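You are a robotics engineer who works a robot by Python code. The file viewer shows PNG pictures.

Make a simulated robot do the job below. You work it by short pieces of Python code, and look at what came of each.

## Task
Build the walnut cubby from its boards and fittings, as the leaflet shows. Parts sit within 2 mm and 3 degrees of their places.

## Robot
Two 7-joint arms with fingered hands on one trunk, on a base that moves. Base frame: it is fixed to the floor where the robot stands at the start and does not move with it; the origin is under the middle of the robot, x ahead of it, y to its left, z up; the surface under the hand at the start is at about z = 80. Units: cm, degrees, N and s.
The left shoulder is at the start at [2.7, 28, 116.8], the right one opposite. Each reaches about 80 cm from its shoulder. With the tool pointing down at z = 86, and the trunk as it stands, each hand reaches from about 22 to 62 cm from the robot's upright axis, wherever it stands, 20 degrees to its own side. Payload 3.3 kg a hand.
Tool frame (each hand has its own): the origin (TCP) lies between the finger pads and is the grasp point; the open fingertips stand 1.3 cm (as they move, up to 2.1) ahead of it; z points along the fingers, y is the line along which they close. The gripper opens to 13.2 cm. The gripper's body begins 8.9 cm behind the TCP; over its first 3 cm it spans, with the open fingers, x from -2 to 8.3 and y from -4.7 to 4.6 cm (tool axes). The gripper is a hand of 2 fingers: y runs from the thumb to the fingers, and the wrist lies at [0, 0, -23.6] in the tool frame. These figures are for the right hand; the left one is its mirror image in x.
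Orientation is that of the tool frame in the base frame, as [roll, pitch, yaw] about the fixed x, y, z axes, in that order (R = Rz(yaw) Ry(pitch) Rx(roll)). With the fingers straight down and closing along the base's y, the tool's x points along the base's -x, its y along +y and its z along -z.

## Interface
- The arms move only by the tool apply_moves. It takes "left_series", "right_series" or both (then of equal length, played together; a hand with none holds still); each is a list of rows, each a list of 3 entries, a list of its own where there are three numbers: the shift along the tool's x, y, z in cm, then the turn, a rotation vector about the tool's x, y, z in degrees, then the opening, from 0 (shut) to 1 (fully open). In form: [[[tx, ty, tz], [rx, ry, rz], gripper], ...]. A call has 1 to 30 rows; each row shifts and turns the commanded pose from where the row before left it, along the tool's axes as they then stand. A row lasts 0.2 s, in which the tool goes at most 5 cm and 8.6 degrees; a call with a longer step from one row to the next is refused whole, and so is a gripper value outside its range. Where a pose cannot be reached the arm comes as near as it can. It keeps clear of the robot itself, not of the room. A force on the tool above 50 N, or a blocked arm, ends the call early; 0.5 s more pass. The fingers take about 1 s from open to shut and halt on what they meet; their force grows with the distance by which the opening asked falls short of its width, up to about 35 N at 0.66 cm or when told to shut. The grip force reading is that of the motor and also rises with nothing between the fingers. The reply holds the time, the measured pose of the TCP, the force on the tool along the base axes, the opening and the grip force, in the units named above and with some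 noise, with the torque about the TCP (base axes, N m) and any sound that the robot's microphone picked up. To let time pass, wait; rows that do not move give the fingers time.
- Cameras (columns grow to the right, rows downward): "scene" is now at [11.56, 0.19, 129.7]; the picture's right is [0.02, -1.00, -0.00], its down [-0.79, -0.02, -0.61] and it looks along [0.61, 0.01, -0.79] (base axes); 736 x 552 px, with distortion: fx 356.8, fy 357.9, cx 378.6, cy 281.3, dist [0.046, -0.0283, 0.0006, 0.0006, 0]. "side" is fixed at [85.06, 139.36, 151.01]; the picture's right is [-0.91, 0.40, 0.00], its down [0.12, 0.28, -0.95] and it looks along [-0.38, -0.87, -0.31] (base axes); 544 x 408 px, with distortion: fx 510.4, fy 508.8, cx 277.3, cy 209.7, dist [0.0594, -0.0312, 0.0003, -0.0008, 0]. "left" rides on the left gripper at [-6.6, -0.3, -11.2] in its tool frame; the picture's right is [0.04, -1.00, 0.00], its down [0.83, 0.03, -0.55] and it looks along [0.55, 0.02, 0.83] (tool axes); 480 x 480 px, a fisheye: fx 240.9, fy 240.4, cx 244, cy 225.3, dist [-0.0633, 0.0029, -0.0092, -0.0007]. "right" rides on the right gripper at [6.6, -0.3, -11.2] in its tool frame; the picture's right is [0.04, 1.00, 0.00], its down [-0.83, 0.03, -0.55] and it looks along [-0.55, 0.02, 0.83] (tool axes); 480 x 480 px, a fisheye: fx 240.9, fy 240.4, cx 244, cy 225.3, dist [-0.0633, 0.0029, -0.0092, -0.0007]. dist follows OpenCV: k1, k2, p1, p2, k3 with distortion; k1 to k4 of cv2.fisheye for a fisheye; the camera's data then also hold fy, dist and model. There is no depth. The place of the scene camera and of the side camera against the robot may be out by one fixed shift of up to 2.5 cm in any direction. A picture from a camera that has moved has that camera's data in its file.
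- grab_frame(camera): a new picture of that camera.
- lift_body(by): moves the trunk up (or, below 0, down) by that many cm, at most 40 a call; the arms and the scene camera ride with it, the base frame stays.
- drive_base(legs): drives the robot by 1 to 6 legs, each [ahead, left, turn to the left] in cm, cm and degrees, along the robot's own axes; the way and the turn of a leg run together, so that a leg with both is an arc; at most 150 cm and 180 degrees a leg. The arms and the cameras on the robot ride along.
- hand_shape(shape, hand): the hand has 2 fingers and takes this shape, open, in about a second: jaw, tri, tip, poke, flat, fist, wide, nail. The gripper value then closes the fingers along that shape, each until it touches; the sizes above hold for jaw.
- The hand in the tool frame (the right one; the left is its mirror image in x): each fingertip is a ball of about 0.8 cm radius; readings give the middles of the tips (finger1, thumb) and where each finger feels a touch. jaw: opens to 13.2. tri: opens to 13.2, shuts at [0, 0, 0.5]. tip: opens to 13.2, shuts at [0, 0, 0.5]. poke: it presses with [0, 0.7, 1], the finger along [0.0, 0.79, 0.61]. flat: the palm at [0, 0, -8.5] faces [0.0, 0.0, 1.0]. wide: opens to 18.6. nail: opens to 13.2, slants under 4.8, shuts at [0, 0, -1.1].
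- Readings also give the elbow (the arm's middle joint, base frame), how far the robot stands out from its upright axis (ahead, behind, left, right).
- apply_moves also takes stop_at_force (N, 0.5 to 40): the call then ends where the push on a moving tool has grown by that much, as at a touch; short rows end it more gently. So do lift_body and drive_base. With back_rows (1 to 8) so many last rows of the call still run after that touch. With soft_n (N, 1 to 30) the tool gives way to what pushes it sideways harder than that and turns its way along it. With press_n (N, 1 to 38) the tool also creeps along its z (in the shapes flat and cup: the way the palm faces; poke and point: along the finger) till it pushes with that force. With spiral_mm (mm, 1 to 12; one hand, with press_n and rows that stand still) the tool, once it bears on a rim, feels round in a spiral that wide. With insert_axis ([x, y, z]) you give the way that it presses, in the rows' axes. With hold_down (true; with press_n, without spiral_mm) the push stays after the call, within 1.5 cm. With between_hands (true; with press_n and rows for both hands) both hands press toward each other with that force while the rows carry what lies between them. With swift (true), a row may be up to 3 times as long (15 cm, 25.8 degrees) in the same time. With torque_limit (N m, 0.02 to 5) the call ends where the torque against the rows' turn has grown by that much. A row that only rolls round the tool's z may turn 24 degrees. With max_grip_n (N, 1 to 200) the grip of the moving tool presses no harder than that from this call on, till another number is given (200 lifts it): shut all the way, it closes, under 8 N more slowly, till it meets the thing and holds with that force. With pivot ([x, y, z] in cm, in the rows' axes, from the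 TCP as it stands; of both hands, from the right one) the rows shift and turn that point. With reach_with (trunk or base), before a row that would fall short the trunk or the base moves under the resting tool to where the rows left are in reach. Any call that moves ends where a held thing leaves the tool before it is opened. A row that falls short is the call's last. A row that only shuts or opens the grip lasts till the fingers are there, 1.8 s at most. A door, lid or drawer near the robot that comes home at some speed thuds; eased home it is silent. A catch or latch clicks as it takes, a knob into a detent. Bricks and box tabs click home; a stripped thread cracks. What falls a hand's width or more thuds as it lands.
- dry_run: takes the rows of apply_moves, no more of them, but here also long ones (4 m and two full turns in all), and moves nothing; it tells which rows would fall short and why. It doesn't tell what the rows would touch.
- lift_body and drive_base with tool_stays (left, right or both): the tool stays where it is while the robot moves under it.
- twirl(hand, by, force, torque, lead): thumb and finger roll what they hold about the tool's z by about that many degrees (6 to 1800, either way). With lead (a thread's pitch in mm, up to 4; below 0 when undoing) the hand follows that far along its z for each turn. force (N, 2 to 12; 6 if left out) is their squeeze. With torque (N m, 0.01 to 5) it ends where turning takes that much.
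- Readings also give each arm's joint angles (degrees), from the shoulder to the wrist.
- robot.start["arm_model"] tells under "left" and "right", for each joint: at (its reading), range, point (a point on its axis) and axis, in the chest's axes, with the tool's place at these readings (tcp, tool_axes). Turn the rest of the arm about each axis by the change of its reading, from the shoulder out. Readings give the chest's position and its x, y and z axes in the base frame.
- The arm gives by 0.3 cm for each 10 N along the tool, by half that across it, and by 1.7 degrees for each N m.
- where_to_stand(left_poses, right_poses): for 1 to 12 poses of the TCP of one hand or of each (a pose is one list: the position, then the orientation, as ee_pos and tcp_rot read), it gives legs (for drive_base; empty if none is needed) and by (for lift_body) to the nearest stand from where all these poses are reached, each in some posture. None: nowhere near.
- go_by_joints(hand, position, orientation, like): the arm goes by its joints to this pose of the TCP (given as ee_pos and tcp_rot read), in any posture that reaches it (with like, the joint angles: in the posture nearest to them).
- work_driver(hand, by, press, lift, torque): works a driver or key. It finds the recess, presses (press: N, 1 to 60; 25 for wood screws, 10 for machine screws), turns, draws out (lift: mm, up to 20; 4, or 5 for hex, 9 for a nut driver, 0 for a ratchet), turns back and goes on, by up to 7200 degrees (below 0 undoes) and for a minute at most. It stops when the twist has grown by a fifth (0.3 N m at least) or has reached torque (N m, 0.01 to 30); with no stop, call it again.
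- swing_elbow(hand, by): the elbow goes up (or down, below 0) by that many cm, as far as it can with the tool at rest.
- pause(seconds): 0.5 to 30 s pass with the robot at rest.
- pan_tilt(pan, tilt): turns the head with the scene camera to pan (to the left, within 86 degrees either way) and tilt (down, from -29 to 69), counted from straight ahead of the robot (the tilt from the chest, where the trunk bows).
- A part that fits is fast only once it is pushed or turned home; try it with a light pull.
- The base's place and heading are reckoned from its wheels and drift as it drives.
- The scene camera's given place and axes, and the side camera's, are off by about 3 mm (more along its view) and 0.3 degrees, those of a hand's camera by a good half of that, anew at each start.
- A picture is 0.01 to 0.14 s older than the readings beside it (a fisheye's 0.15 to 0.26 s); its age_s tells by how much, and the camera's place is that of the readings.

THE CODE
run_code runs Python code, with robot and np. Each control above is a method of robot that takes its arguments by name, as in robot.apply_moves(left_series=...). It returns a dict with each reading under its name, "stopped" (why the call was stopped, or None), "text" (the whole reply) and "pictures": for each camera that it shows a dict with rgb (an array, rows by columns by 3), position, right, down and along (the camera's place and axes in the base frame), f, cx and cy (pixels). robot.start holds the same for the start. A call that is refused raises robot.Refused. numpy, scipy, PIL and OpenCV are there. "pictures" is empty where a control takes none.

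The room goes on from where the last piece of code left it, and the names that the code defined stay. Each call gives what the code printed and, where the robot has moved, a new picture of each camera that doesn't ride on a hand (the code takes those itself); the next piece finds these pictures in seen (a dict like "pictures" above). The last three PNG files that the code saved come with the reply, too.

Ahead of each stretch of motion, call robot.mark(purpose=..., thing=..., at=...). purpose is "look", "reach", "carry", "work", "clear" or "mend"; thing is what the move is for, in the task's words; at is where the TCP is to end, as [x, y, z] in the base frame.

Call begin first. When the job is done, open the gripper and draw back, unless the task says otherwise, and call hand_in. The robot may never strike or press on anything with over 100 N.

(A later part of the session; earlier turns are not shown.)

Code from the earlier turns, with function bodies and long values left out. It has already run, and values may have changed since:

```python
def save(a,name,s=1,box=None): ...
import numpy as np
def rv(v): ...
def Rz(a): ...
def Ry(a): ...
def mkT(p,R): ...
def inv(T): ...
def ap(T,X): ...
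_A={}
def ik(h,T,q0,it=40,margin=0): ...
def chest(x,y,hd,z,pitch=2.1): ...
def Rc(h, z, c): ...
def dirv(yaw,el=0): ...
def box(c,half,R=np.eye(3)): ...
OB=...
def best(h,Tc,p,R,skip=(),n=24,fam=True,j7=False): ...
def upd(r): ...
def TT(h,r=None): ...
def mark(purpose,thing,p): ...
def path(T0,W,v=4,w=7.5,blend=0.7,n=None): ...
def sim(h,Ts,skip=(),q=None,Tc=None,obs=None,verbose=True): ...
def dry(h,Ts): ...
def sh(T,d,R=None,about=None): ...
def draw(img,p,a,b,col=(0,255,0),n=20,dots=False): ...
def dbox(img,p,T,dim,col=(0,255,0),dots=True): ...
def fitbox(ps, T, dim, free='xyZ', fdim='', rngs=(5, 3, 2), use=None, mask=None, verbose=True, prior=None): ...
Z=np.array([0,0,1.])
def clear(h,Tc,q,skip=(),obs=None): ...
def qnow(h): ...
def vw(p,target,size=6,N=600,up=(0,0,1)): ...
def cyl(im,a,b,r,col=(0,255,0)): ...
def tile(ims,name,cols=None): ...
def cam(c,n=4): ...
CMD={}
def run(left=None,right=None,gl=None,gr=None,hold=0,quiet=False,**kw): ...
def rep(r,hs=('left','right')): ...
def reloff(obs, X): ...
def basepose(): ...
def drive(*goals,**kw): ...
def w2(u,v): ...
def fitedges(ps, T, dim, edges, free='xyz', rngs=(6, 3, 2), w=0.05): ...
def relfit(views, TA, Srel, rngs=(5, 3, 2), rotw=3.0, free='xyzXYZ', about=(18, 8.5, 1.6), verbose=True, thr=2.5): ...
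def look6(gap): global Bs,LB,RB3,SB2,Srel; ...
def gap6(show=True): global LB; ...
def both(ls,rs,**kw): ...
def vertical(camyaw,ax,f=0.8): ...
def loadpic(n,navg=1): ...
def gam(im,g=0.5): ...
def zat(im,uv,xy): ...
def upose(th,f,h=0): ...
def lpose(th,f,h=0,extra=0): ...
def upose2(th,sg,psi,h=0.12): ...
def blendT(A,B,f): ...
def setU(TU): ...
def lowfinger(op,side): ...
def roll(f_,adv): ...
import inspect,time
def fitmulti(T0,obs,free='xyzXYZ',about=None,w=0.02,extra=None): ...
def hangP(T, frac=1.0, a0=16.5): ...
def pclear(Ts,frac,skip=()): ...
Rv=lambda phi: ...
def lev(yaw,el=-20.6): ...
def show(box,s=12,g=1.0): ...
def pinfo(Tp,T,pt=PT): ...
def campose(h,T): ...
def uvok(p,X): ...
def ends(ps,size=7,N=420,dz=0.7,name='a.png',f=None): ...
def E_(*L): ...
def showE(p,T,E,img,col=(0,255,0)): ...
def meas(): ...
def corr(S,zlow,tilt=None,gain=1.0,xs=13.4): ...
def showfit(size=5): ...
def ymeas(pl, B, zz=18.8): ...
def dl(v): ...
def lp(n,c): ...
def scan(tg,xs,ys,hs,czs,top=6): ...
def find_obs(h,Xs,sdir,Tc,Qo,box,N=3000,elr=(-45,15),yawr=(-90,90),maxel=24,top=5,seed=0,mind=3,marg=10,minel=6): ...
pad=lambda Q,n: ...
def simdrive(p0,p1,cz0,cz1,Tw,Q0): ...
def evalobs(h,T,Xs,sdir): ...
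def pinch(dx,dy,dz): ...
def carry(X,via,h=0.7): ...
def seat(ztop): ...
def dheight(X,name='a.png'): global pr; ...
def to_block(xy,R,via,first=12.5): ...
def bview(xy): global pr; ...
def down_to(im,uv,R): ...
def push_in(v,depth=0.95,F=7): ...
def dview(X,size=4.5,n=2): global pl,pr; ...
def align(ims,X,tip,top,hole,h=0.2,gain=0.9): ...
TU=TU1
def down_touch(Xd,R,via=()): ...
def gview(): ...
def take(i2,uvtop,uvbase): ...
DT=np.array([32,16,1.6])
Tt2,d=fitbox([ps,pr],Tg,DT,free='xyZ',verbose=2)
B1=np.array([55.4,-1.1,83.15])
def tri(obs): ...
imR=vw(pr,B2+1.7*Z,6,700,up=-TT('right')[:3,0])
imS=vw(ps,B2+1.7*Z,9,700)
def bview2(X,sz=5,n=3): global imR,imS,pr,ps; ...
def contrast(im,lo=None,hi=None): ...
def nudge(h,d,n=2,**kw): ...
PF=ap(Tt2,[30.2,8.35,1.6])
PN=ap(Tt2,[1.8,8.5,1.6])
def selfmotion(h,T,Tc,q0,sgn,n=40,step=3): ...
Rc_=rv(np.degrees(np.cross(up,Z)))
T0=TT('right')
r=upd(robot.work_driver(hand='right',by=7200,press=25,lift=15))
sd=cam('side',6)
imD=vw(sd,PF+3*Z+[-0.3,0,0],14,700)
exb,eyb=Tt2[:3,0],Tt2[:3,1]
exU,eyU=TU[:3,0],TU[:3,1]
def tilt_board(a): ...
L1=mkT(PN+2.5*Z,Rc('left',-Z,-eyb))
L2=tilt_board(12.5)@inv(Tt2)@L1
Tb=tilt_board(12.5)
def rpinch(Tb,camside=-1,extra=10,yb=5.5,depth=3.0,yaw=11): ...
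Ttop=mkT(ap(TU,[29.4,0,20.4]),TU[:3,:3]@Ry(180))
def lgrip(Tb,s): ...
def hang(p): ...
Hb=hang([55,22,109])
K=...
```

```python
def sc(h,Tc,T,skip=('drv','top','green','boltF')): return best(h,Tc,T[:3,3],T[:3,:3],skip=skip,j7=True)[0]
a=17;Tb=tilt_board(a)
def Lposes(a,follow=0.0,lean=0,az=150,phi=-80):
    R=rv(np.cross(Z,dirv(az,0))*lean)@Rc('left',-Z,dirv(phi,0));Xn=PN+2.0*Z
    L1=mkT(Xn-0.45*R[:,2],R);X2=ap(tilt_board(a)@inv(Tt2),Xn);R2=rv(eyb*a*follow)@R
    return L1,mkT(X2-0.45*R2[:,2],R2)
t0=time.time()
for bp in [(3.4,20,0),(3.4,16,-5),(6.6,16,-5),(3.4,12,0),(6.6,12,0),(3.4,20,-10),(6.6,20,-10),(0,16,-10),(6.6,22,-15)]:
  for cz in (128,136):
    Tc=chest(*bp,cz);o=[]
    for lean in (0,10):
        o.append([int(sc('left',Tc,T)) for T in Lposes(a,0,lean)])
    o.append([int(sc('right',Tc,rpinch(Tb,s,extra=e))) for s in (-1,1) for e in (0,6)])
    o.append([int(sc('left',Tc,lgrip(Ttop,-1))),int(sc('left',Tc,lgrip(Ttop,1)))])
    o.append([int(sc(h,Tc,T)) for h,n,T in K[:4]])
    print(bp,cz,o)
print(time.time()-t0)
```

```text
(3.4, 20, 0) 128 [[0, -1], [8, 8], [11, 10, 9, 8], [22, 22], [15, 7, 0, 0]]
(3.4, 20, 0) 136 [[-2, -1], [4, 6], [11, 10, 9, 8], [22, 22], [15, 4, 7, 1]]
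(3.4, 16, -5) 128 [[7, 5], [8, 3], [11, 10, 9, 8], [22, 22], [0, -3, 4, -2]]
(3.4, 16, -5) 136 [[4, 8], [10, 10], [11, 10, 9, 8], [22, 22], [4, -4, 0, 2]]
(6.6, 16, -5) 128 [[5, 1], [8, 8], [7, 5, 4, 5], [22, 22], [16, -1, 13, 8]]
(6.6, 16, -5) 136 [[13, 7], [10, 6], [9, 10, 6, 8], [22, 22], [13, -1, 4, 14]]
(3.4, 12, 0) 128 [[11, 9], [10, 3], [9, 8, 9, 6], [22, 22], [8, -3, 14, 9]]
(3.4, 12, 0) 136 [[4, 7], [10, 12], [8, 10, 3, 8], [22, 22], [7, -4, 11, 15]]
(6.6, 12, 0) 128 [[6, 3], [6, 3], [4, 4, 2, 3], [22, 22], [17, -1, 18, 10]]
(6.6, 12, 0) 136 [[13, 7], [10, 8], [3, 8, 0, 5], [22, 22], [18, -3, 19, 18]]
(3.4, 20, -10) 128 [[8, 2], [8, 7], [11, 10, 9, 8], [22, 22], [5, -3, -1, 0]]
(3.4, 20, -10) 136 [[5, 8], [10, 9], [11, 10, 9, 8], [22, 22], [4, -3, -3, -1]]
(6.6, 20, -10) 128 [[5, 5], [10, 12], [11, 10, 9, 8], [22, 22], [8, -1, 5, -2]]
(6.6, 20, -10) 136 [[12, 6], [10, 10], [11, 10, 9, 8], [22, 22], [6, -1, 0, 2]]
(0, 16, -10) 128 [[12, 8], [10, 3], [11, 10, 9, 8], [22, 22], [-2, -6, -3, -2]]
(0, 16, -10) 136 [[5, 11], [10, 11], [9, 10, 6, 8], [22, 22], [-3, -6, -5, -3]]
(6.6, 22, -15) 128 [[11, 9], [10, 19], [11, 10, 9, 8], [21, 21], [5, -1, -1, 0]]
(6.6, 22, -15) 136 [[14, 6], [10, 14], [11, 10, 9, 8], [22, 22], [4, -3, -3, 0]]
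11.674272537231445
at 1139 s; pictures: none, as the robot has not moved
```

```python
BA=(6.4,20.5,8);BB=(6.4,20.5,-11)
TcB=chest(*BB,131)
for lean,az in ((0,150),(8,150),(12,150),(10,120),(10,180),(10,90)):
  for phi in (-80,-60,-100,100):
    L1,L2=Lposes(17,0,lean,az,phi)
    o=[best('left',TcB,T[:3,3],T[:3,:3],skip=('drv','top','green','boltF'),j7=True) for T in (L1,L2)]
    print(lean,az,phi,[(int(s),None if q is None else q.round().astype(int).tolist(),None if i is None else i[:2]) for s,q,i in o])
```

```text
0 150 -80 [(7, [69, -8, -91, 47, -76, -18, 164], (np.float64(5.2), 'Ur')), (4, [98, -9, -126, 69, -57, 18, -167], (np.float64(6.7), 'Ur'))]
0 150 -60 [(12, [80, -10, -118, 56, -62, 4, -159], (np.float64(5.8), 'Ur')), (16, [92, -6, -114, 65, -68, 11, -156], (np.float64(8.3), 'Ur'))]
0 150 -100 [(13, [78, -9, -113, 54, -66, 0, 157], (np.float64(4.1), 'Ur')), (8, [92, -6, -114, 65, -69, 10, 164], (np.float64(5.7), 'Ur'))]
0 150 100 [(7, [68, -8, -88, 47, -77, -21, -17], (np.float64(1.8), 'Uback')), (15, [94, -7, -118, 66, -64, 13, 7], (np.float64(4.5), 'Uback'))]
8 150 -80 [(12, [89, -10, -134, 76, -44, -1, -160], (np.float64(3.3), 'Ur')), (11, [100, -4, -124, 83, -53, 4, -161], (np.float64(6.1), 'Ur'))]
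8 150 -60 [(13, [81, -4, -118, 72, -56, -9, -151], (np.float64(3.3), 'Ur')), (21, [94, -1, -114, 80, -63, -2, -147], (np.float64(6.7), 'Ur'))]
8 150 -100 [(12, [68, 0, -93, 67, -71, -27, 154], (np.float64(3.0), 'Ur')), (4, [81, 2, -93, 75, -79, -16, 163], (np.float64(5.1), 'Ur'))]
8 150 100 [(0, [93, -14, -143, 77, -36, 3, 27], (np.float64(0.2), 'Uback')), (11, [92, 0, -112, 80, -65, -3, 12], (np.float64(2.8), 'Uback'))]
12 150 -80 [(7, [90, -9, -136, 81, -41, -7, -156], (np.float64(2.0), 'Ur')), (14, [100, -2, -125, 88, -51, -2, -158], (np.float64(5.2), 'Ur'))]
12 150 -60 [(7, [80, -2, -117, 78, -56, -17, -150], (np.float64(2.0), 'Ur')), (22, [97, 0, -120, 87, -56, -5, -141], (np.float64(5.9), 'Ur'))]
12 150 -100 [(7, [62, 3, -85, 72, -73, -37, 151], (np.float64(2.0), 'Ur')), (4, [79, 5, -91, 81, -79, -22, 165], (np.float64(4.8), 'Ur'))]
12 150 100 [(-2, [71, 2, -101, 75, -65, -27, 0], (np.float64(-0.5), 'Uback')), (7, [84, 4, -99, 83, -74, -17, 9], (np.float64(2.0), 'Uback'))]
10 120 -80 [(9, [59, 5, -75, 68, -74, -36, 162], (np.float64(2.8), 'Uback')), (9, [100, 1, -125, 86, -48, 4, -162], (np.float64(5.8), 'Uback'))]
10 120 -60 [(11, [80, 1, -115, 75, -53, -10, -155], (np.float64(2.8), 'Uback')), (25, [97, 2, -120, 85, -52, 2, -145], (np.float64(6.5), 'Uback'))]
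10 120 -100 [(11, [65, 5, -87, 70, -69, -27, 148], (np.float64(2.8), 'Ur')), (5, [78, 7, -87, 78, -78, -17, 159], (np.float64(5.0), 'Ur'))]
10 120 100 [(-1, [93, -9, -143, 80, -30, 2, 25], (np.float64(-0.3), 'Uback')), (8, [81, 7, -93, 79, -74, -13, 1], (np.float64(2.1), 'Uback'))]
10 180 -80 [(9, [87, -13, -132, 72, -52, -3, -159], (np.float64(3.2), 'Ur')), (13, [102, -10, -128, 82, -54, 5, -156], (np.float64(5.9), 'Ur'))]
10 180 -60 [(12, [80, -8, -118, 69, -62, -12, -149], (np.float64(3.2), 'Ur')), (17, [94, -5, -115, 79, -66, -3, -144], (np.float64(6.6), 'Ur'))]
10 180 -100 [(11, [72, -5, -101, 65, -71, -24, 161], (np.float64(3.2), 'Ur')), (3, [86, -3, -102, 75, -77, -13, 169], (np.float64(5.0), 'Ur'))]
10 180 100 [(1, [73, -6, -104, 66, -70, -22, 2], (np.float64(0.5), 'Uback')), (13, [95, -6, -117, 79, -65, -2, 17], (np.float64(3.3), 'Uback'))]
10 90 -80 [(11, [62, 5, -79, 63, -73, -26, 160], (np.float64(3.5), 'Uback')), (7, [100, 1, -127, 82, -44, 12, -165], (np.float64(6.2), 'Ur'))]
10 90 -60 [(13, [85, -1, -127, 74, -43, 4, -150], (np.float64(3.5), 'Uback')), (23, [97, 3, -121, 81, -50, 9, -149], (np.float64(7.0), 'Uback'))]
10 90 -100 [(13, [72, 4, -99, 68, -63, -12, 151], (np.float64(3.5), 'Uback')), (8, [90, 6, -108, 78, -61, 3, 164], (np.float64(5.3), 'Ur'))]
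10 90 100 [(0, [49, 0, -48, 58, -83, -51, -36], (np.float64(0.1), 'Uback')), (9, [83, 7, -96, 75, -71, -4, -2], (np.float64(2.3), 'Uback'))]
at 1139 s; pictures: none, as the robot has not moved
```

```python
a=14;Tb=tilt_board(a)
def hang(p,yaw=37,psi=0,inpl=0):
    R=Rz(yaw)@Ry(90-psi)@Rz(-inpl);return mkT(np.array(p)-R@[16,8,0.8],R)
print(hang([0,0,0])[:3,:3].round(2))
GR={s:inv(Tb)@rpinch(Tb,s,extra=3) for s in (-1,1)}
print('hanging: tool z',(hang([0,0,0],inpl=11)@GR[-1])[:3,2].round(2))
res=[]
for bp,cz in [(BB,131),(BB,140),(BA,131),(BA,140)]:
  Tc=chest(*bp,cz)
  for p in [(55,22,107),(50,16,107),(48,10,107),(55,14,107),(52,6,107),(45,14,107)]:
    for yaw in (37,60):
      Hb=hang(p,yaw,5,11)
      res.append((bp,cz,p,yaw,[int(sc('right',Tc,Hb@GR[s])) for s in (-1,1)],int(sc('left',Tc,lgrip(Hb,-1)))))
      print(res[-1])
```

```text
[[ 0.  -0.6  0.8]
 [ 0.   0.8  0.6]
 [-1.   0.   0. ]]
hanging: tool z [-0.04 -0.03 -1.  ]
((6.4, 20.5, -11), 131, (55, 22, 107), 37, [-5, -5], 5)
((6.4, 20.5, -11), 131, (55, 22, 107), 60, [-4, -4], -6)
((6.4, 20.5, -11), 131, (50, 16, 107), 37, [0, -1], 0)
((6.4, 20.5, -11), 131, (50, 16, 107), 60, [0, 0], -9)
((6.4, 20.5, -11), 131, (48, 10, 107), 37, [9, 9], -11)
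((6.4, 20.5, -11), 131, (48, 10, 107), 60, [9, 9], 0)
((6.4, 20.5, -11), 131, (55, 14, 107), 37, [-1, -1], -5)
((6.4, 20.5, -11), 131, (55, 14, 107), 60, [-1, -1], -11)
((6.4, 20.5, -11), 131, (52, 6, 107), 37, [6, 6], -12)
((6.4, 20.5, -11), 131, (52, 6, 107), 60, [5, 5], -6)
((6.4, 20.5, -11), 131, (45, 14, 107), 37, [7, 7], -11)
((6.4, 20.5, -11), 131, (45, 14, 107), 60, [8, 8], -11)
((6.4, 20.5, -11), 140, (55, 22, 107), 37, [-5, -5], 5)
((6.4, 20.5, -11), 140, (55, 22, 107), 60, [-5, -5], -3)
((6.4, 20.5, -11), 140, (50, 16, 107), 37, [0, 0], 0)
((6.4, 20.5, -11), 140, (50, 16, 107), 60, [0, 0], -9)
((6.4, 20.5, -11), 140, (48, 10, 107), 37, [13, 13], -11)
((6.4, 20.5, -11), 140, (48, 10, 107), 60, [13, 13], -6)
((6.4, 20.5, -11), 140, (55, 14, 107), 37, [-1, -1], -5)
((6.4, 20.5, -11), 140, (55, 14, 107), 60, [-1, -1], -11)
((6.4, 20.5, -11), 140, (52, 6, 107), 37, [12, 12], -12)
((6.4, 20.5, -11), 140, (52, 6, 107), 60, [11, 11], -9)
((6.4, 20.5, -11), 140, (45, 14, 107), 37, [11, 10], -11)
((6.4, 20.5, -11), 140, (45, 14, 107), 60, [11, 10], 0)
((6.4, 20.5, 8), 131, (55, 22, 107), 37, [4, 3], 5)
((6.4, 20.5, 8), 131, (55, 22, 107), 60, [3, 2], -1)
((6.4, 20.5, 8), 131, (50, 16, 107), 37, [17, 13], 0)
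((6.4, 20.5, 8), 131, (50, 16, 107), 60, [20, 17], -9)
((6.4, 20.5, 8), 131, (48, 10, 107), 37, [18, 14], -11)
((6.4, 20.5, 8), 131, (48, 10, 107), 60, [20, 18], -7)
((6.4, 20.5, 8), 131, (55, 14, 107), 37, [14, 12], -5)
((6.4, 20.5, 8), 131, (55, 14, 107), 60, [12, 14], -11)
((6.4, 20.5, 8), 131, (52, 6, 107), 37, [13, 15], -12)
((6.4, 20.5, 8), 131, (52, 6, 107), 60, [17, 16], -2)
((6.4, 20.5, 8), 131, (45, 14, 107), 37, [21, 17], -11)
((6.4, 20.5, 8), 131, (45, 14, 107), 60, [24, 21], -6)
((6.4, 20.5, 8), 140, (55, 22, 107), 37, [9, 9], 5)
((6.4, 20.5, 8), 140, (55, 22, 107), 60, [10, 9], -1)
((6.4, 20.5, 8), 140, (50, 16, 107), 37, [20, 19], 0)
((6.4, 20.5, 8), 140, (50, 16, 107), 60, [24, 21], -9)
((6.4, 20.5, 8), 140, (48, 10, 107), 37, [22, 19], -11)
((6.4, 20.5, 8), 140, (48, 10, 107), 60, [22, 23], -16)
((6.4, 20.5, 8), 140, (55, 14, 107), 37, [18, 18], -5)
((6.4, 20.5, 8), 140, (55, 14, 107), 60, [19, 19], -11)
((6.4, 20.5, 8), 140, (52, 6, 107), 37, [19, 20], -12)
((6.4, 20.5, 8), 140, (52, 6, 107), 60, [17, 20], -3)
((6.4, 20.5, 8), 140, (45, 14, 107), 37, [23, 15], -11)
((6.4, 20.5, 8), 140, (45, 14, 107), 60, [27, 25], -5)
at 1139 s; pictures: none, as the robot has not moved
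```

```python
GR={s:inv(Tb)@rpinch(Tb,s,extra=3,yb=5.8,depth=2.6,yaw=6) for s in (-1,1)}
for bp,cz in [(BB,131),(BB,138),((6.4,20.5,-4),135)]:
  Tc=chest(*bp,cz)
  for p in [(50,13,108),(48,10,108),(52,9,108),(48,10,111),(45,13,109),(53,5,109)]:
    o=[]
    for yaw in (10,25,37):
      Hb=hang(p,yaw,3,3)
      s,q,i=best('left',Tc,lgrip(Hb,-1)[:3,3],lgrip(Hb,-1)[:3,:3],skip=('drv','top','boltF'),j7=True)
      o.append((yaw,int(sc('right',Tc,Hb@GR[-1])),int(s),None if i is None else i[1],None if q is None else int(q[6])))
    print(bp,cz,p,o)
for s in (1,-1):
    F=lgrip(Ttop,s);print(s,'camdir',(-F[:3,0]).round(2),best('left',TcB,F[:3,3],F[:3,:3],skip=('drv','top'),j7=True))
```

```text
(6.4, 20.5, -11) 131 (50, 13, 108) [(10, 1, 6, 'Uback', 158), (25, 0, 10, 'Uback', 132), (37, 0, 8, 'Ur', 134)]
(6.4, 20.5, -11) 131 (48, 10, 108) [(10, 9, 4, 'Uback', 155), (25, 7, 8, 'Uback', 143), (37, 5, 0, 'Ur', -44)]
(6.4, 20.5, -11) 131 (52, 9, 108) [(10, 0, 3, 'Uback', 162), (25, 0, 3, 'Uback', 153), (37, -1, 4, 'Uback', 144)]
(6.4, 20.5, -11) 131 (48, 10, 111) [(10, 6, 16, 'Uback', 148), (25, 5, 19, 'Uback', 143), (37, 2, 8, 'Ur', 106)]
(6.4, 20.5, -11) 131 (45, 13, 109) [(10, 9, 15, 'Uback', 122), (25, 8, 13, 'Ur', 134), (37, 6, 2, 'Ur', 107)]
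(6.4, 20.5, -11) 131 (53, 5, 109) [(10, 0, 12, 'Uback', 138), (25, 0, 8, 'Uback', 143), (37, -1, 4, 'Ur', 133)]
(6.4, 20.5, -11) 138 (50, 13, 108) [(10, 3, 6, 'Uback', 160), (25, 2, 10, 'Uback', 132), (37, 0, 8, 'Ur', 142)]
(6.4, 20.5, -11) 138 (48, 10, 108) [(10, 13, 4, 'Uback', 157), (25, 11, 8, 'Uback', 148), (37, 9, 5, 'Ur', 102)]
(6.4, 20.5, -11) 138 (52, 9, 108) [(10, 6, 3, 'Uback', 164), (25, 3, 3, 'Uback', 156), (37, 0, 4, 'Uback', 152)]
(6.4, 20.5, -11) 138 (48, 10, 111) [(10, 11, 16, 'Uback', 145), (25, 9, 19, 'Uback', 145), (37, 7, 11, 'self', 120)]
(6.4, 20.5, -11) 138 (45, 13, 109) [(10, 13, 15, 'Uback', 134), (25, 11, 13, 'Ur', 132), (37, 9, 6, 'self', 116)]
(6.4, 20.5, -11) 138 (53, 5, 109) [(10, 6, 12, 'Uback', 146), (25, 1, 8, 'Uback', 160), (37, 0, 8, 'Uback', 111)]
(6.4, 20.5, -4) 135 (50, 13, 108) [(10, 14, 6, 'Uback', 162), (25, 12, 10, 'Uback', 139), (37, 10, 8, 'Ur', 145)]
(6.4, 20.5, -4) 135 (48, 10, 108) [(10, 16, 4, 'Uback', 159), (25, 18, 8, 'Uback', 151), (37, 20, 3, 'Ur', 103)]
(6.4, 20.5, -4) 135 (52, 9, 108) [(10, 14, 3, 'Uback', 165), (25, 14, 3, 'Uback', 159), (37, 11, 4, 'Uback', 154)]
(6.4, 20.5, -4) 135 (48, 10, 111) [(10, 15, 16, 'Uback', 148), (25, 17, 19, 'Uback', 150), (37, 17, 11, 'Ur', 118)]
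(6.4, 20.5, -4) 135 (45, 13, 109) [(10, 20, 15, 'Uback', 137), (25, 20, 13, 'Ur', 136), (37, 19, 5, 'self', 115)]
(6.4, 20.5, -4) 135 (53, 5, 109) [(10, 13, 12, 'Uback', 148), (25, 9, 8, 'Uback', 162), (37, 7, 8, 'Uback', 161)]
1 camdir [-0.8 -0.6 -0. ] (np.float64(22.97057408685687), array([-11.96,  64.17, -49.27, 113.9 ,  30.18,  22.89,  38.77]), (np.float64(5.7), 'Ur', array([ 18.,  73., 116.])))
-1 camdir [0.8 0.6 0. ] (np.float64(22.970574086856793), array([ -22.65,   58.35,  -31.16,  114.4 ,   17.61,   24.02, -144.87]), (np.float64(5.7), 'Ul', array([ 14.,  72., 115.])))
at 1139 s; pictures: none, as the robot has not moved
```

```python
for bp,cz in [(BB,138),(BB,144),((6.4,20.5,-5),140)]:
  Tc=chest(*bp,cz)
  for p in [(48,10,112),(46,12,112),(48,12,112),(50,11,112)]:
    o=[]
    for yaw in (10,22,34):
      Hb=hang(p,yaw,3,3);Gp=lgrip(Hb,1);Ga=Gp@mkT([0,0,-11],np.eye(3))
      s,q,i=best('left',Tc,Gp[:3,3],Gp[:3,:3],skip=('drv','top','boltF'),j7=True)
      s2,q2,i2=best('left',Tc,Ga[:3,3],Ga[:3,:3],skip=('drv','top','boltF'),j7=True)
      o.append((yaw,int(sc('right',Tc,Hb@GR[-1])),int(s),None if i is None else i[1],None if q is None else int(q[6]),int(s2),None if i2 is None else i2[1]))
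    print(bp,cz,p,o)
  print('  L',[[int(sc('left',Tc,T)) for T in Lposes(14,0,ln,150,ph)] for ph in (100,70,40,-55) for ln in (0,6)],'R1',[int(sc('right',Tc,Tb@GR[s])) for s in (-1,1)],'F',int(sc('left',Tc,lgrip(Ttop,1))))
```

```text
(6.4, 20.5, -11) 138 (48, 10, 112) [(10, 10, 20, 'Uback', -22, 6, 'Uback'), (22, 9, 22, 'Uback', -34, 10, 'Uback'), (34, 8, 17, 'Ur', -51, 6, 'self')]
(6.4, 20.5, -11) 138 (46, 12, 112) [(10, 11, 19, 'Uback', -32, 13, 'Uback'), (22, 10, 16, 'Uback', -49, 19, 'Uback'), (34, 8, 13, 'self', -51, 3, 'self')]
(6.4, 20.5, -11) 138 (48, 12, 112) [(10, 7, 22, 'Uback', -24, 9, 'Uback'), (22, 6, 20, 'Uback', -53, 15, 'Uback'), (34, 5, 18, 'Ur', -49, 9, 'self')]
(6.4, 20.5, -11) 138 (50, 11, 112) [(10, 5, 19, 'Uback', -19, 6, 'Uback'), (22, 4, 21, 'Uback', -30, 9, 'Uback'), (34, 2, 21, 'Ur', -58, 11, 'Uback')]
  L [[7, 13], [2, 8], [12, 13], [12, 17], [10, 13], [13, 17], [12, 12], [15, 18]] R1 [4, 0] F 22
(6.4, 20.5, -11) 144 (48, 10, 112) [(10, 14, 20, 'Uback', -20, 6, 'Uback'), (22, 12, 22, 'Uback', -30, 10, 'Uback'), (34, 10, 19, 'Ur', -47, 9, 'Ur')]
(6.4, 20.5, -11) 144 (46, 12, 112) [(10, 14, 19, 'Uback', -54, 13, 'Uback'), (22, 13, 16, 'Uback', -56, 19, 'Uback'), (34, 11, 14, 'Ur', -62, 8, 'Ur')]
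(6.4, 20.5, -11) 144 (48, 12, 112) [(10, 10, 22, 'Uback', -22, 9, 'Uback'), (22, 8, 20, 'Uback', -37, 15, 'Uback'), (34, 7, 18, 'Ur', -58, 11, 'Ur')]
(6.4, 20.5, -11) 144 (50, 11, 112) [(10, 7, 19, 'Uback', -16, 6, 'Uback'), (22, 6, 21, 'Uback', -26, 9, 'Uback'), (34, 4, 22, 'Uback', -36, 11, 'Uback')]
  L [[0, 11], [2, 8], [0, 11], [12, 17], [0, 9], [10, 17], [0, 11], [11, 18]] R1 [0, 0] F 22
(6.4, 20.5, -5) 140 (48, 10, 112) [(10, 17, 20, 'Uback', -18, 6, 'Uback'), (22, 18, 22, 'Uback', -28, 10, 'Uback'), (34, 19, 19, 'Ur', -53, 9, 'Ur')]
(6.4, 20.5, -5) 140 (46, 12, 112) [(10, 19, 19, 'Uback', -22, 13, 'Uback'), (22, 20, 16, 'Uback', -70, 19, 'Uback'), (34, 19, 14, 'Ur', -55, 7, 'self')]
(6.4, 20.5, -5) 140 (48, 12, 112) [(10, 17, 22, 'Uback', -19, 9, 'Uback'), (22, 17, 20, 'Uback', -71, 15, 'Uback'), (34, 16, 18, 'Ur', -56, 11, 'Ur')]
(6.4, 20.5, -5) 140 (50, 11, 112) [(10, 16, 19, 'Uback', -14, 6, 'Uback'), (22, 15, 21, 'Uback', -23, 9, 'Uback'), (34, 13, 22, 'Uback', -51, 11, 'Uback')]
  L [[0, 5], [2, 8], [0, 3], [8, 10], [0, 1], [6, 11], [0, 5], [8, 11]] R1 [3, 0] F 22
at 1139 s; pictures: none, as the robot has not moved
```

```python
def simdrv(h,T,q,b0,b1,cz0,cz1=None,n=10,skip=('drv','top'),ride=False):
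    Q=[];E=[];C=[];cz1=cz0 if cz1 is None else cz1;w=None
    for f in np.linspace(0,1,n+1):
        Tc=chest(*(np.array(b0)*(1-f)+np.array(b1)*f),cz0*(1-f)+cz1*f)
        if not ride: qq,e,P=ik(h,inv(Tc)@T,q,25,margin=1);q=qq[0];E.append(e[0])
        else: E.append(0)
        Q.append(q);c,ww=clear(h,Tc,q[None],skip);C.append((round(float(c[0]),1),ww[0]))
    Q=np.array(Q);A=_A[h];m=np.minimum(Q-A['lo'],A['hi']-Q)
    print('drv',h,'err %.1f'%max(E),'clear',min(C),'margin %.0f j%d@%d'%(m.min(),m.min(0).argmin()+1,m.min(1).argmin()),Q[-1].round());return Q
b0=basepose();print(b0)
T0=TT('right');TL0=TT('left')
simdrv('left',TL0,qnow('left'),b0,BA,130.5)
for d_,dp in (([4,-1,9],0),([6,-2,11],20),([8,0,12],35)):
    TLw=sh(TL0,d_,rv(np.cross(TL0[:3,2],-Z)/np.linalg.norm(np.cross(TL0[:3,2],-Z))*dp));q=sim('left',path(TL0,[TLw]))[0][-1];simdrv('left',TLw,q,b0,BA,130.5)
H1=np.array([55.3,-0.8,85.9])
for p in ([63,6,101.5],[59,3,101.5],[55.3,-0.8,101]):
    Tw=mkT(p,Rv(-80)@T0[:3,:3].T@T0[:3,:3]);Ts=path(T0,[sh(T0,-3*T0[:3,2]),Tw]);q=sim('right',Ts,skip=('drv','top','boltF'))[0][-1];print(dry('right',Ts).split('\n')[0][:80]);simdrv('right',Tw,q,b0,BA,130.5)
```

```text
(np.float64(6.577252376481688), np.float64(28.93734700950627), np.float64(38.104656114523685))
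drv left err 0.0 clear (1.9, 'self') margin 11 j4@10 [ 15.  44. -67. 133.  32. -49. 105.]
sim left n 4 err 0.0@1 clear 2.3 self@0 margin 19 j2@3 qend [ 39.  -4. -59. 103. -29. -57. 133.]
drv left err 0.0 clear (4.2, 'self') margin 1 j7@10 [ 27.  31. -31. 138. -59. -66. 171.]
sim left n 5 err 0.5@4 clear 2.6 self@2 margin 1 j2@3 qend [ 63. -22. -48.  75. -77. -56. 171.]
drv left err 6.4 clear (6.9, 'self') margin 1 j2@0 [ 29.  14. -17. 126. -83. -64. 171.]
sim left n 7 err 5.3@6 clear 2.7 self@0 margin 1 j2@3 qend [ 93. -22. -71.  49. -75. -18. 171.]
drv left err 9.6 clear (9.7, 'self') margin 1 j2@0 [ 96.  19. -76.  60. -83.   6. 171.]
sim right n 8 err 0.0@1 clear 5.0 wall@0 margin 1 j5@7 qend [ 127.   76. -132.   98.  -83.    7.  -43.]
every row is in reach
drv right err 0.0 clear (12.9, 'leaf') margin 1 j5@0 [ 102.   -3. -143.   34.  -63.   49.  -48.]
sim right n 9 err 14.0@8 clear 5.0 wall@0 margin 1 j3@5 qend [ 160.   82. -146.  110.  -83.    6.  -40.]
right hand would fall short: row 8, 9 (row 8: joint 3, 5 at its end (1 is at the
drv right err 3.1 clear (8.7, 'leaf') margin 1 j3@0 [ 111.   13. -134.   67.  -60.   32.  -36.]
sim right n 10 err 14.3@7 clear 5.0 wall@0 margin 1 j3@5 qend [ 48. 102. -54. 119. -82.   5. -42.]
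right hand would fall short: row 8, 9, 10 (row 8: joint 3, 5 at its end (1 is at
drv right err 2.4 clear (3.9, 'leaf') margin 1 j1@1 [-65. 146.  53.  94. -59.  16. -33.]
at 1139 s; pictures: scene, side
```

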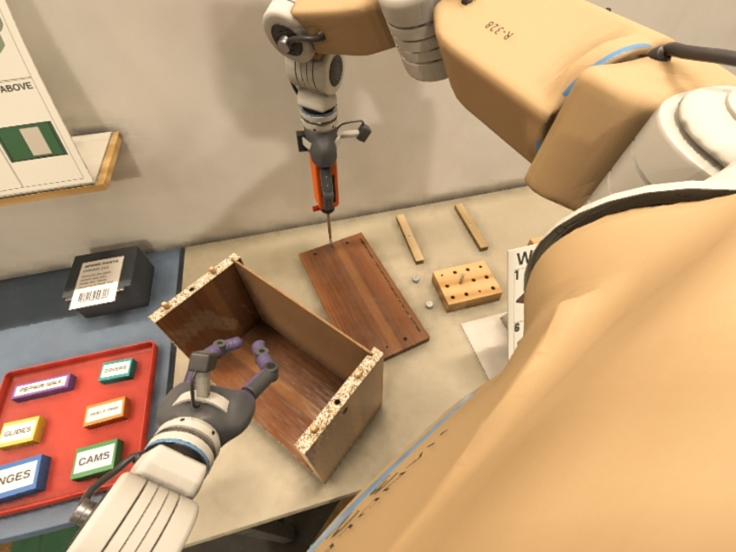

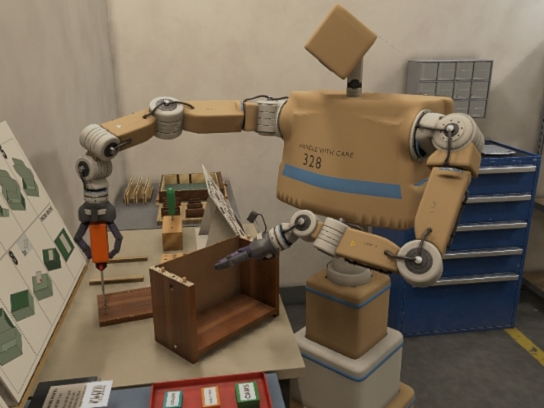

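```python
Tw=mkT([66.5,27,101.5],Rv(-85))
Ts=path(T0,[sh(T0,-3.2*T0[:3,2]),Tw],v=2.5,blend=0.4);q=sim('right',Ts,skip=('drv','top','boltF'))[0][-1];t=dry('right',Ts).split('\n')[0];print(t)
simdrv('right',Tw,q,b0,BA,130.5,ride=True)
if 'short' not in t:
    mark("clear","bolt",Tw[:3,3]);r=run(right=Ts,hold=1)
    pr=cam('right',6);ps=cam('scene',8)
    ims=[vw(pr,PF+1.4*Z,6,700),vw(ps,PF+1.4*Z,8,700)]
    for im in ims: cyl(im,PF+[0.8,0,0],PF+[0.8,0,2.75],0.3)
    tile([gam(im,0.7) for im in ims],'a.png')
    ims=[vw(pr,B1+1.4*Z,6,700),vw(ps,B1+1.4*Z,8,700)]
    for im in ims: cyl(im,B1+[0.8,0,0],B1+[0.8,0,2.75],0.3)
    tile([gam(im,0.7) for im in ims],'b.png')
```

```text
sim right n 7 err 0.0@0 clear 4.7 wall@0 margin 5 j5@6 qend [ 103.   38. -114.   69.  -79.   15.  -26.]
every row is in reach
drv right err 0.0 clear (7.4, 'leaf') margin 5 j5@0 [ 103.   38. -114.   69.  -79.   15.  -26.]
t 1141.5 stopped: None chest z 131.11 {'right_touch': [[-0.12, 2.22, 0.48], [0.12, -2.09, 0.3]]}
  right p [ 66.36  27.03 101.46] z [0.005, 0.0, -1.0] y [-0.996, -0.089, -0.005] F [-0.3  0.6 -3.4] M [ 0.03 -0.03  0.  ] open 4.05 gf 34.6 tips [[-0.07, 2.57, 0.38], [0.0, -2.44, 0.25]] q [106, 38, -119, 73, -74, 17, -23]
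at 1141 s; pictures: scene, side, a.png, b.png
```

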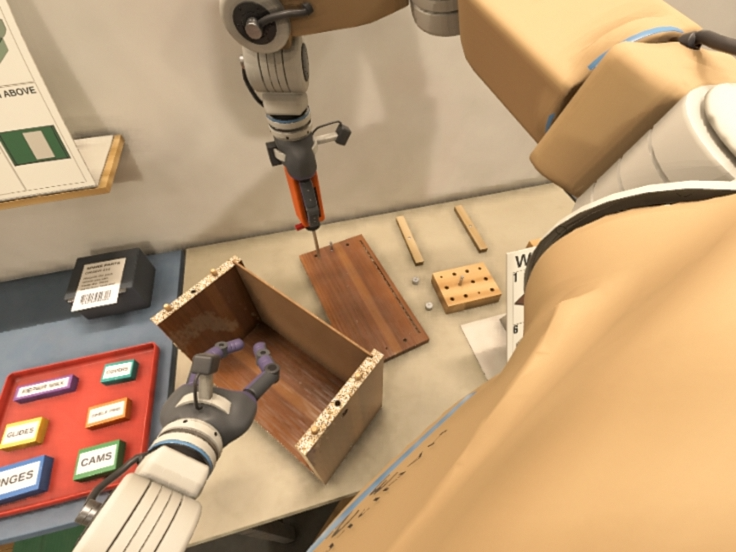

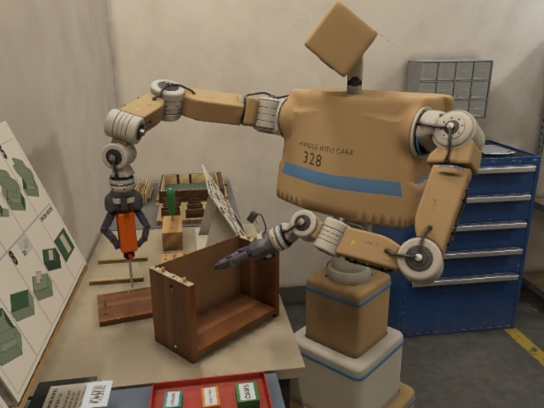

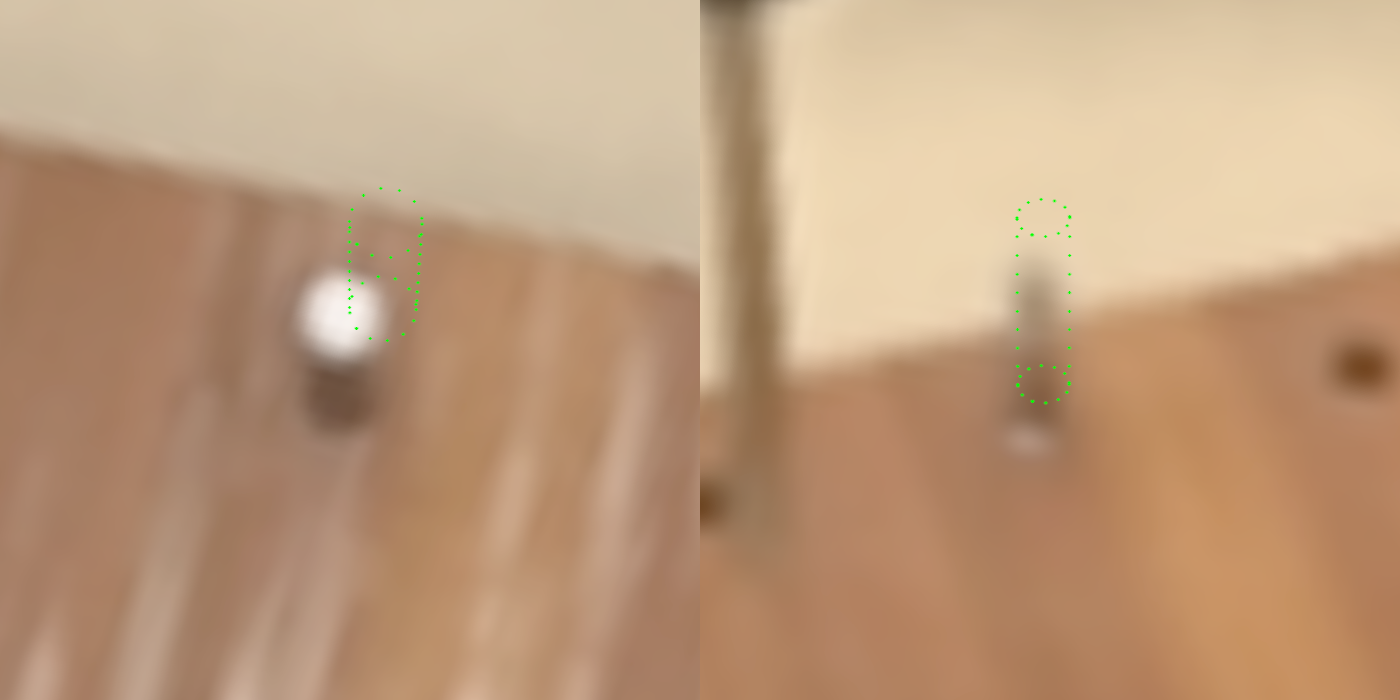

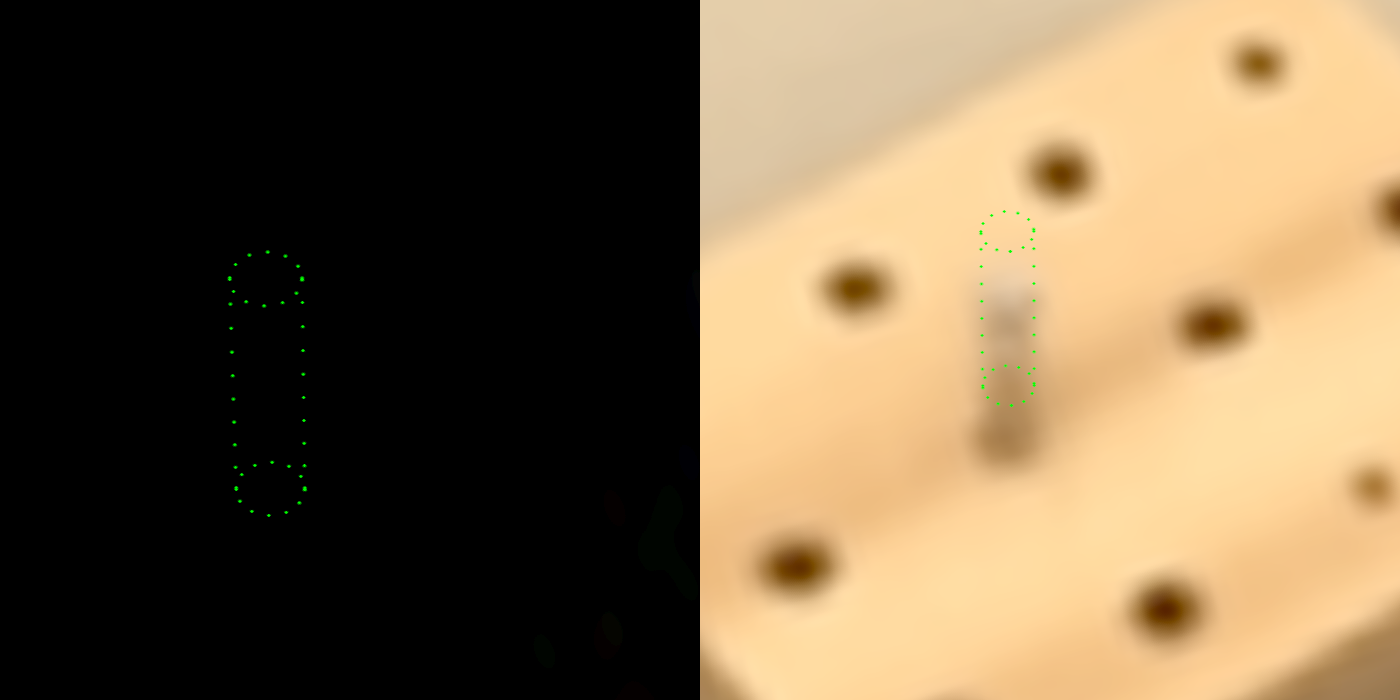

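```python
mark("reach","second bolt",np.array([55.3,-0.8,100.5]))
r=drive(BA,tool_stays='left');r=upd(robot.pan_tilt(pan=-15,tilt=55));rep(r)
pr=cam('right',3);ps=cam('scene',4)
Tf,d=fitbox([ps],Tt2,DT,free='xyZ',verbose=2)
im=vw(ps,np.array([55,8,83.]),42,900);dbox(im['rgb'],im,Tt2,DT);cyl(im,B1,B1+2.75*Z,0.3);save(im,'a.png')
```

```text
base [ 6.39 20.99  8.  ] None None
t 1147.8 stopped: None chest z 131.28 {'right_touch': [[-0.08, 2.24, 0.38], [0.09, -2.13, 0.33]]}
  left p [43.41 39.97 99.24] z [0.843, -0.274, -0.462] y [0.373, 0.918, 0.137] F [ 0.2 -0.1 -0.3] M [0.01 0.01 0.  ] open 1.3 gf 0.0 tips [[-0.06, 1.52, 0.61], [0.0, -1.53, 0.52]] q [14, 44, -68, 131, 30, -48, 107]
  right p [ 56.88 -11.23 101.37] z [0.003, -0.001, -1.0] y [-0.906, 0.424, -0.003] F [ 0.2 -0.3 -2.8] M [-0.01 -0.    0.01] open 4.05 gf 35.5 tips [[-0.07, 2.57, 0.38], [0.0, -2.44, 0.25]] q [105, 38, -120, 73, -74, 16, -23]
fit c [60.39 20.26 80.8 ] o [45.95  9.69 80.  ] rpy [0.   0.   9.64] dim [32.  16.   1.6] n 139 mad 0.11
    scene [(1, 48, -0.01), (2, 42, -0.0), (4, 22, -0.16), (7, 24, 0.23)]
at 1148 s; pictures: scene, side, a.png
```

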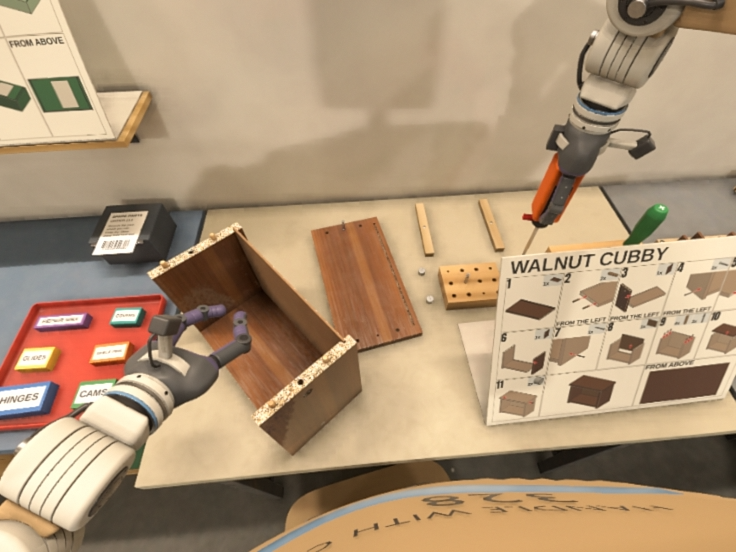

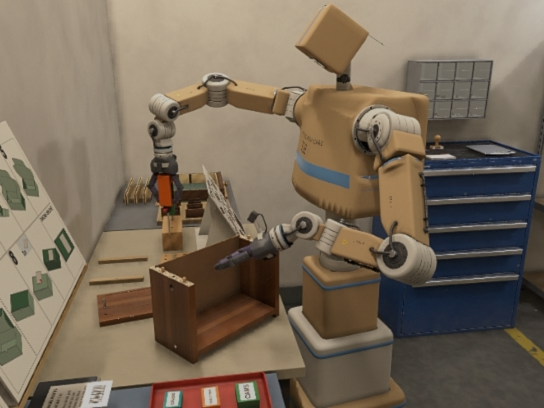

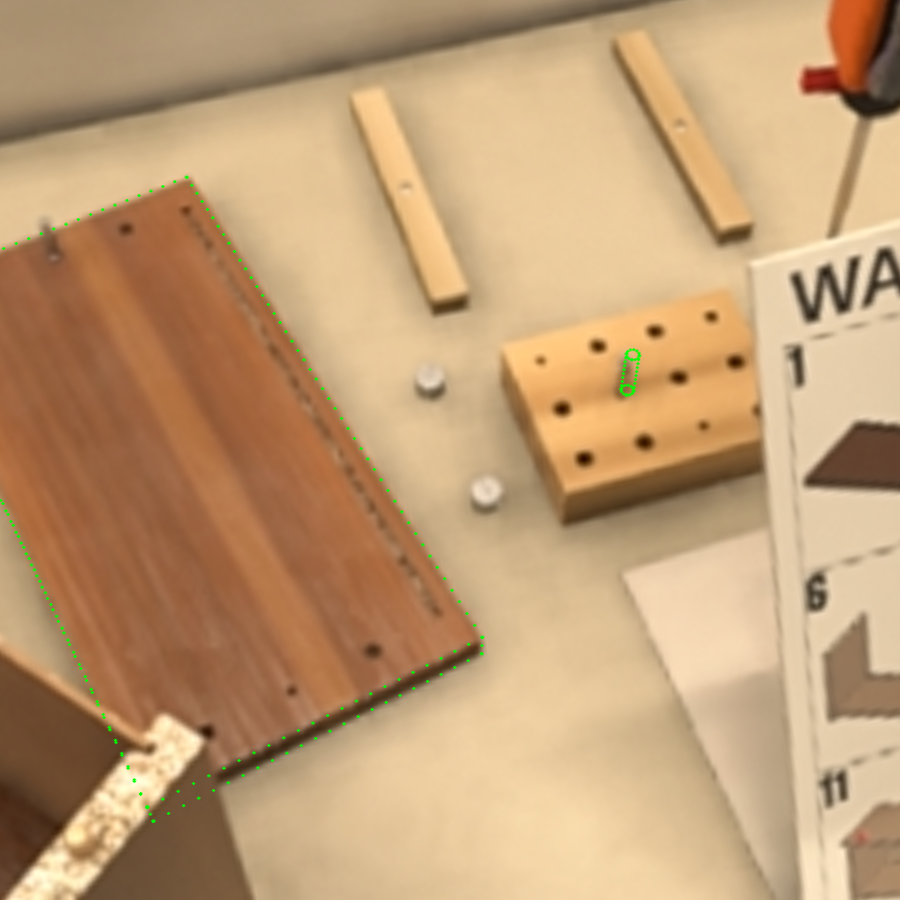

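```python
Tt2=Tf;PN=ap(Tt2,[1.8,8.5,1.6]);B1=np.array([55.3,-0.85,83.15]);H1=B1+2.75*Z
Rp=Rv(-95).T@Rc_@Rv(-95)     # plumb correction in tool axes
Rg=Rv(-90)@Rp;BT=np.array([0.35,0.2,12.95]);Tg=mkT(H1+1.6*Z-Rg@BT,Rg);T0=TT('right')
Ts=path(T0,[Tg],v=2.5,w=6);sim('right',Ts,skip=('drv','top'));t=dry('right',Ts).split('\n')[0];print(t)
if 'short' not in t:
    r=run(right=Ts,hold=2)
    bview2(H1+0.8*Z,sz=5,n=5);sd=cam('side',6);imD=vw(sd,H1+5*Z,18,700)
    draw(imD['rgb'],imD,H1+[-2.0,0,0],H1+[-2.0,0,14],dots=True)
    tile([contrast(imR),contrast(imS)],'a.png')
    i2=vw(ps,H1+5*Z,18,700);draw(i2['rgb'],i2,H1+[0,1.0,0],H1+[0,1.0,14],dots=True);tile([i2,imD],'b.png')
```

```text
sim right n 6 err 0.0@2 clear 4.9 leaf@5 margin 11 j5@0 qend [ 104.   29. -117.   81.  -69.   15.  -30.]
every row is in reach
t 1150.2 stopped: None chest z 131.23 {'left_mean force': [-0.07, -0.22, 0.04], 'right_mean force': [-0.03, -0.15, -3.13], 'right_touch': [[-0.07, 2.17, 0.33], [0.07, -2.07, 0.33]]}
  right p [ 55.32  -1.03 100.57] z [0.025, 0.028, -0.999] y [-1.0, 0.004, -0.024] F [-0.  -0.9 -2.9] M [ 0.03 -0.    0.04] open 4.05 gf 35.1 tips [[-0.07, 2.57, 0.38], [0.0, -2.44, 0.25]] q [104, 30, -116, 82, -70, 13, -30]
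at 1150 s; pictures: scene, side, a.png, b.png
```

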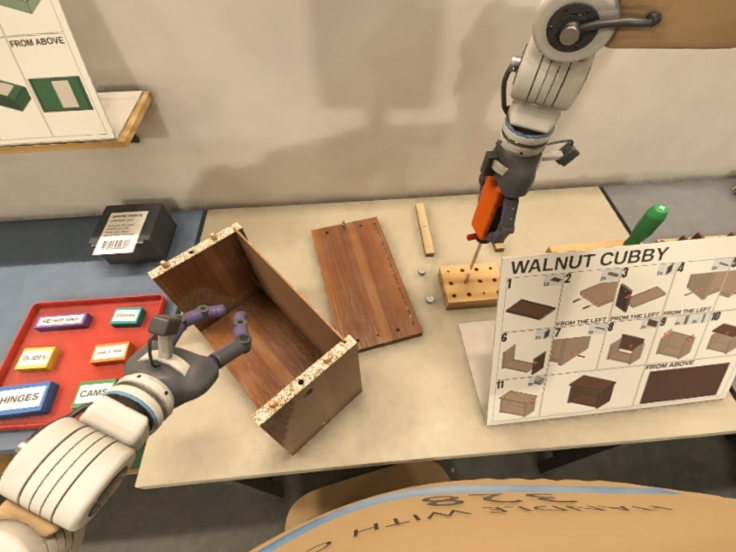

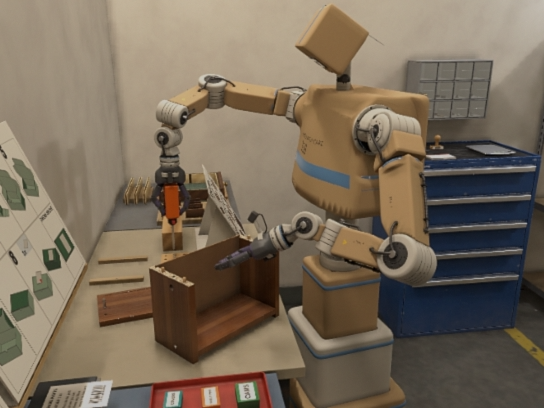

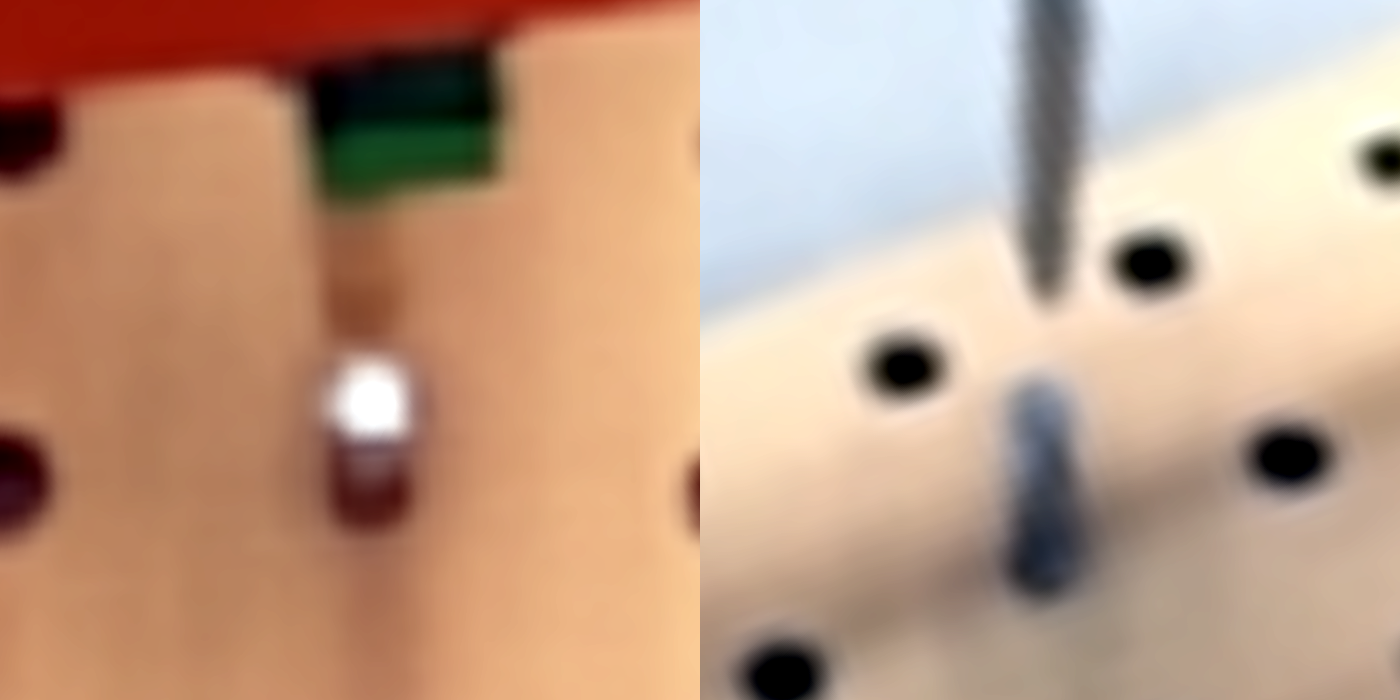

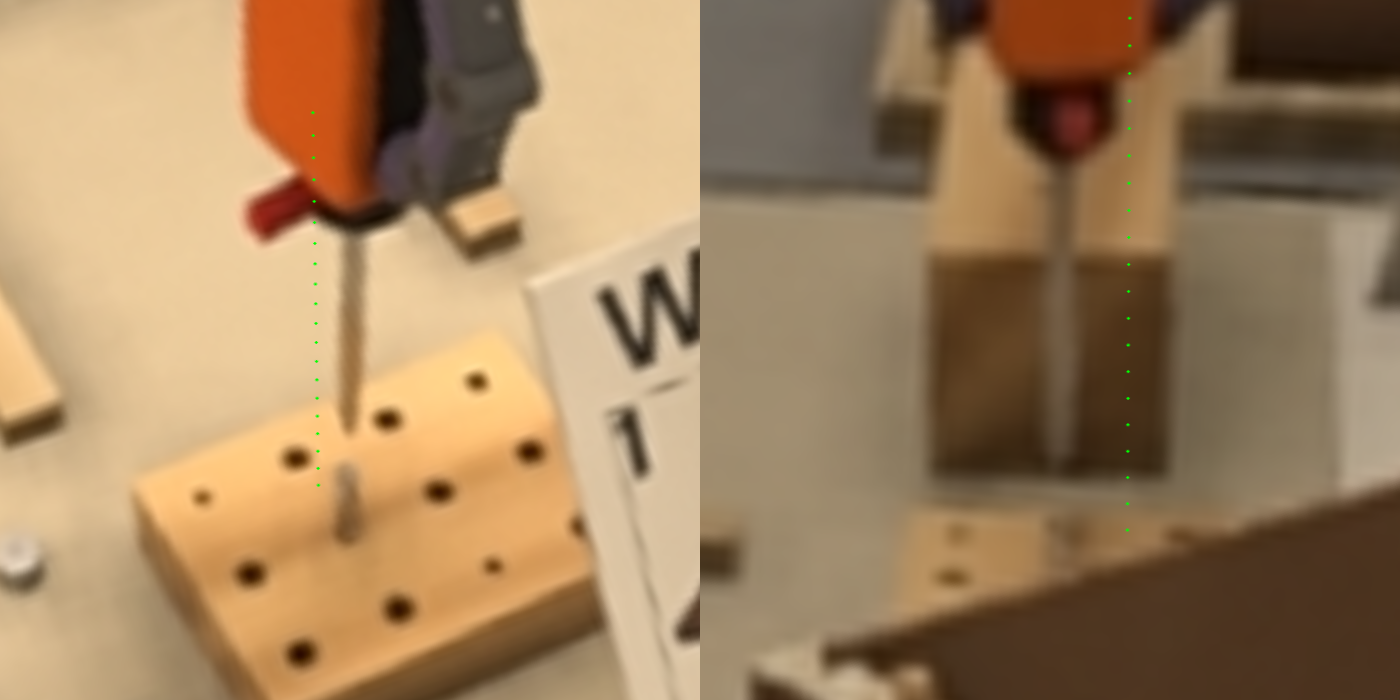

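```python
d=reloff([(imR,(366,340),(371,402)),(imS,(347,305),(341,392))],H1+0.8*Z)
nudge('right',[d[0]*0.85,d[1]*0.85,d[2]+0.65],n=3)
bview2(H1+0.3*Z,sz=3.5,n=5)
tile([contrast(imR),contrast(imS)],'a.png')
```

```text
offset [ 0.06 -0.01 -1.48] res [ 0.03 -0.03  0.04  0.01]
moved [ 0.08 -0.09 -1.03] F [ 0.6 -0.3 -2.6] None
at 1151 s; pictures: scene, side, a.png
```

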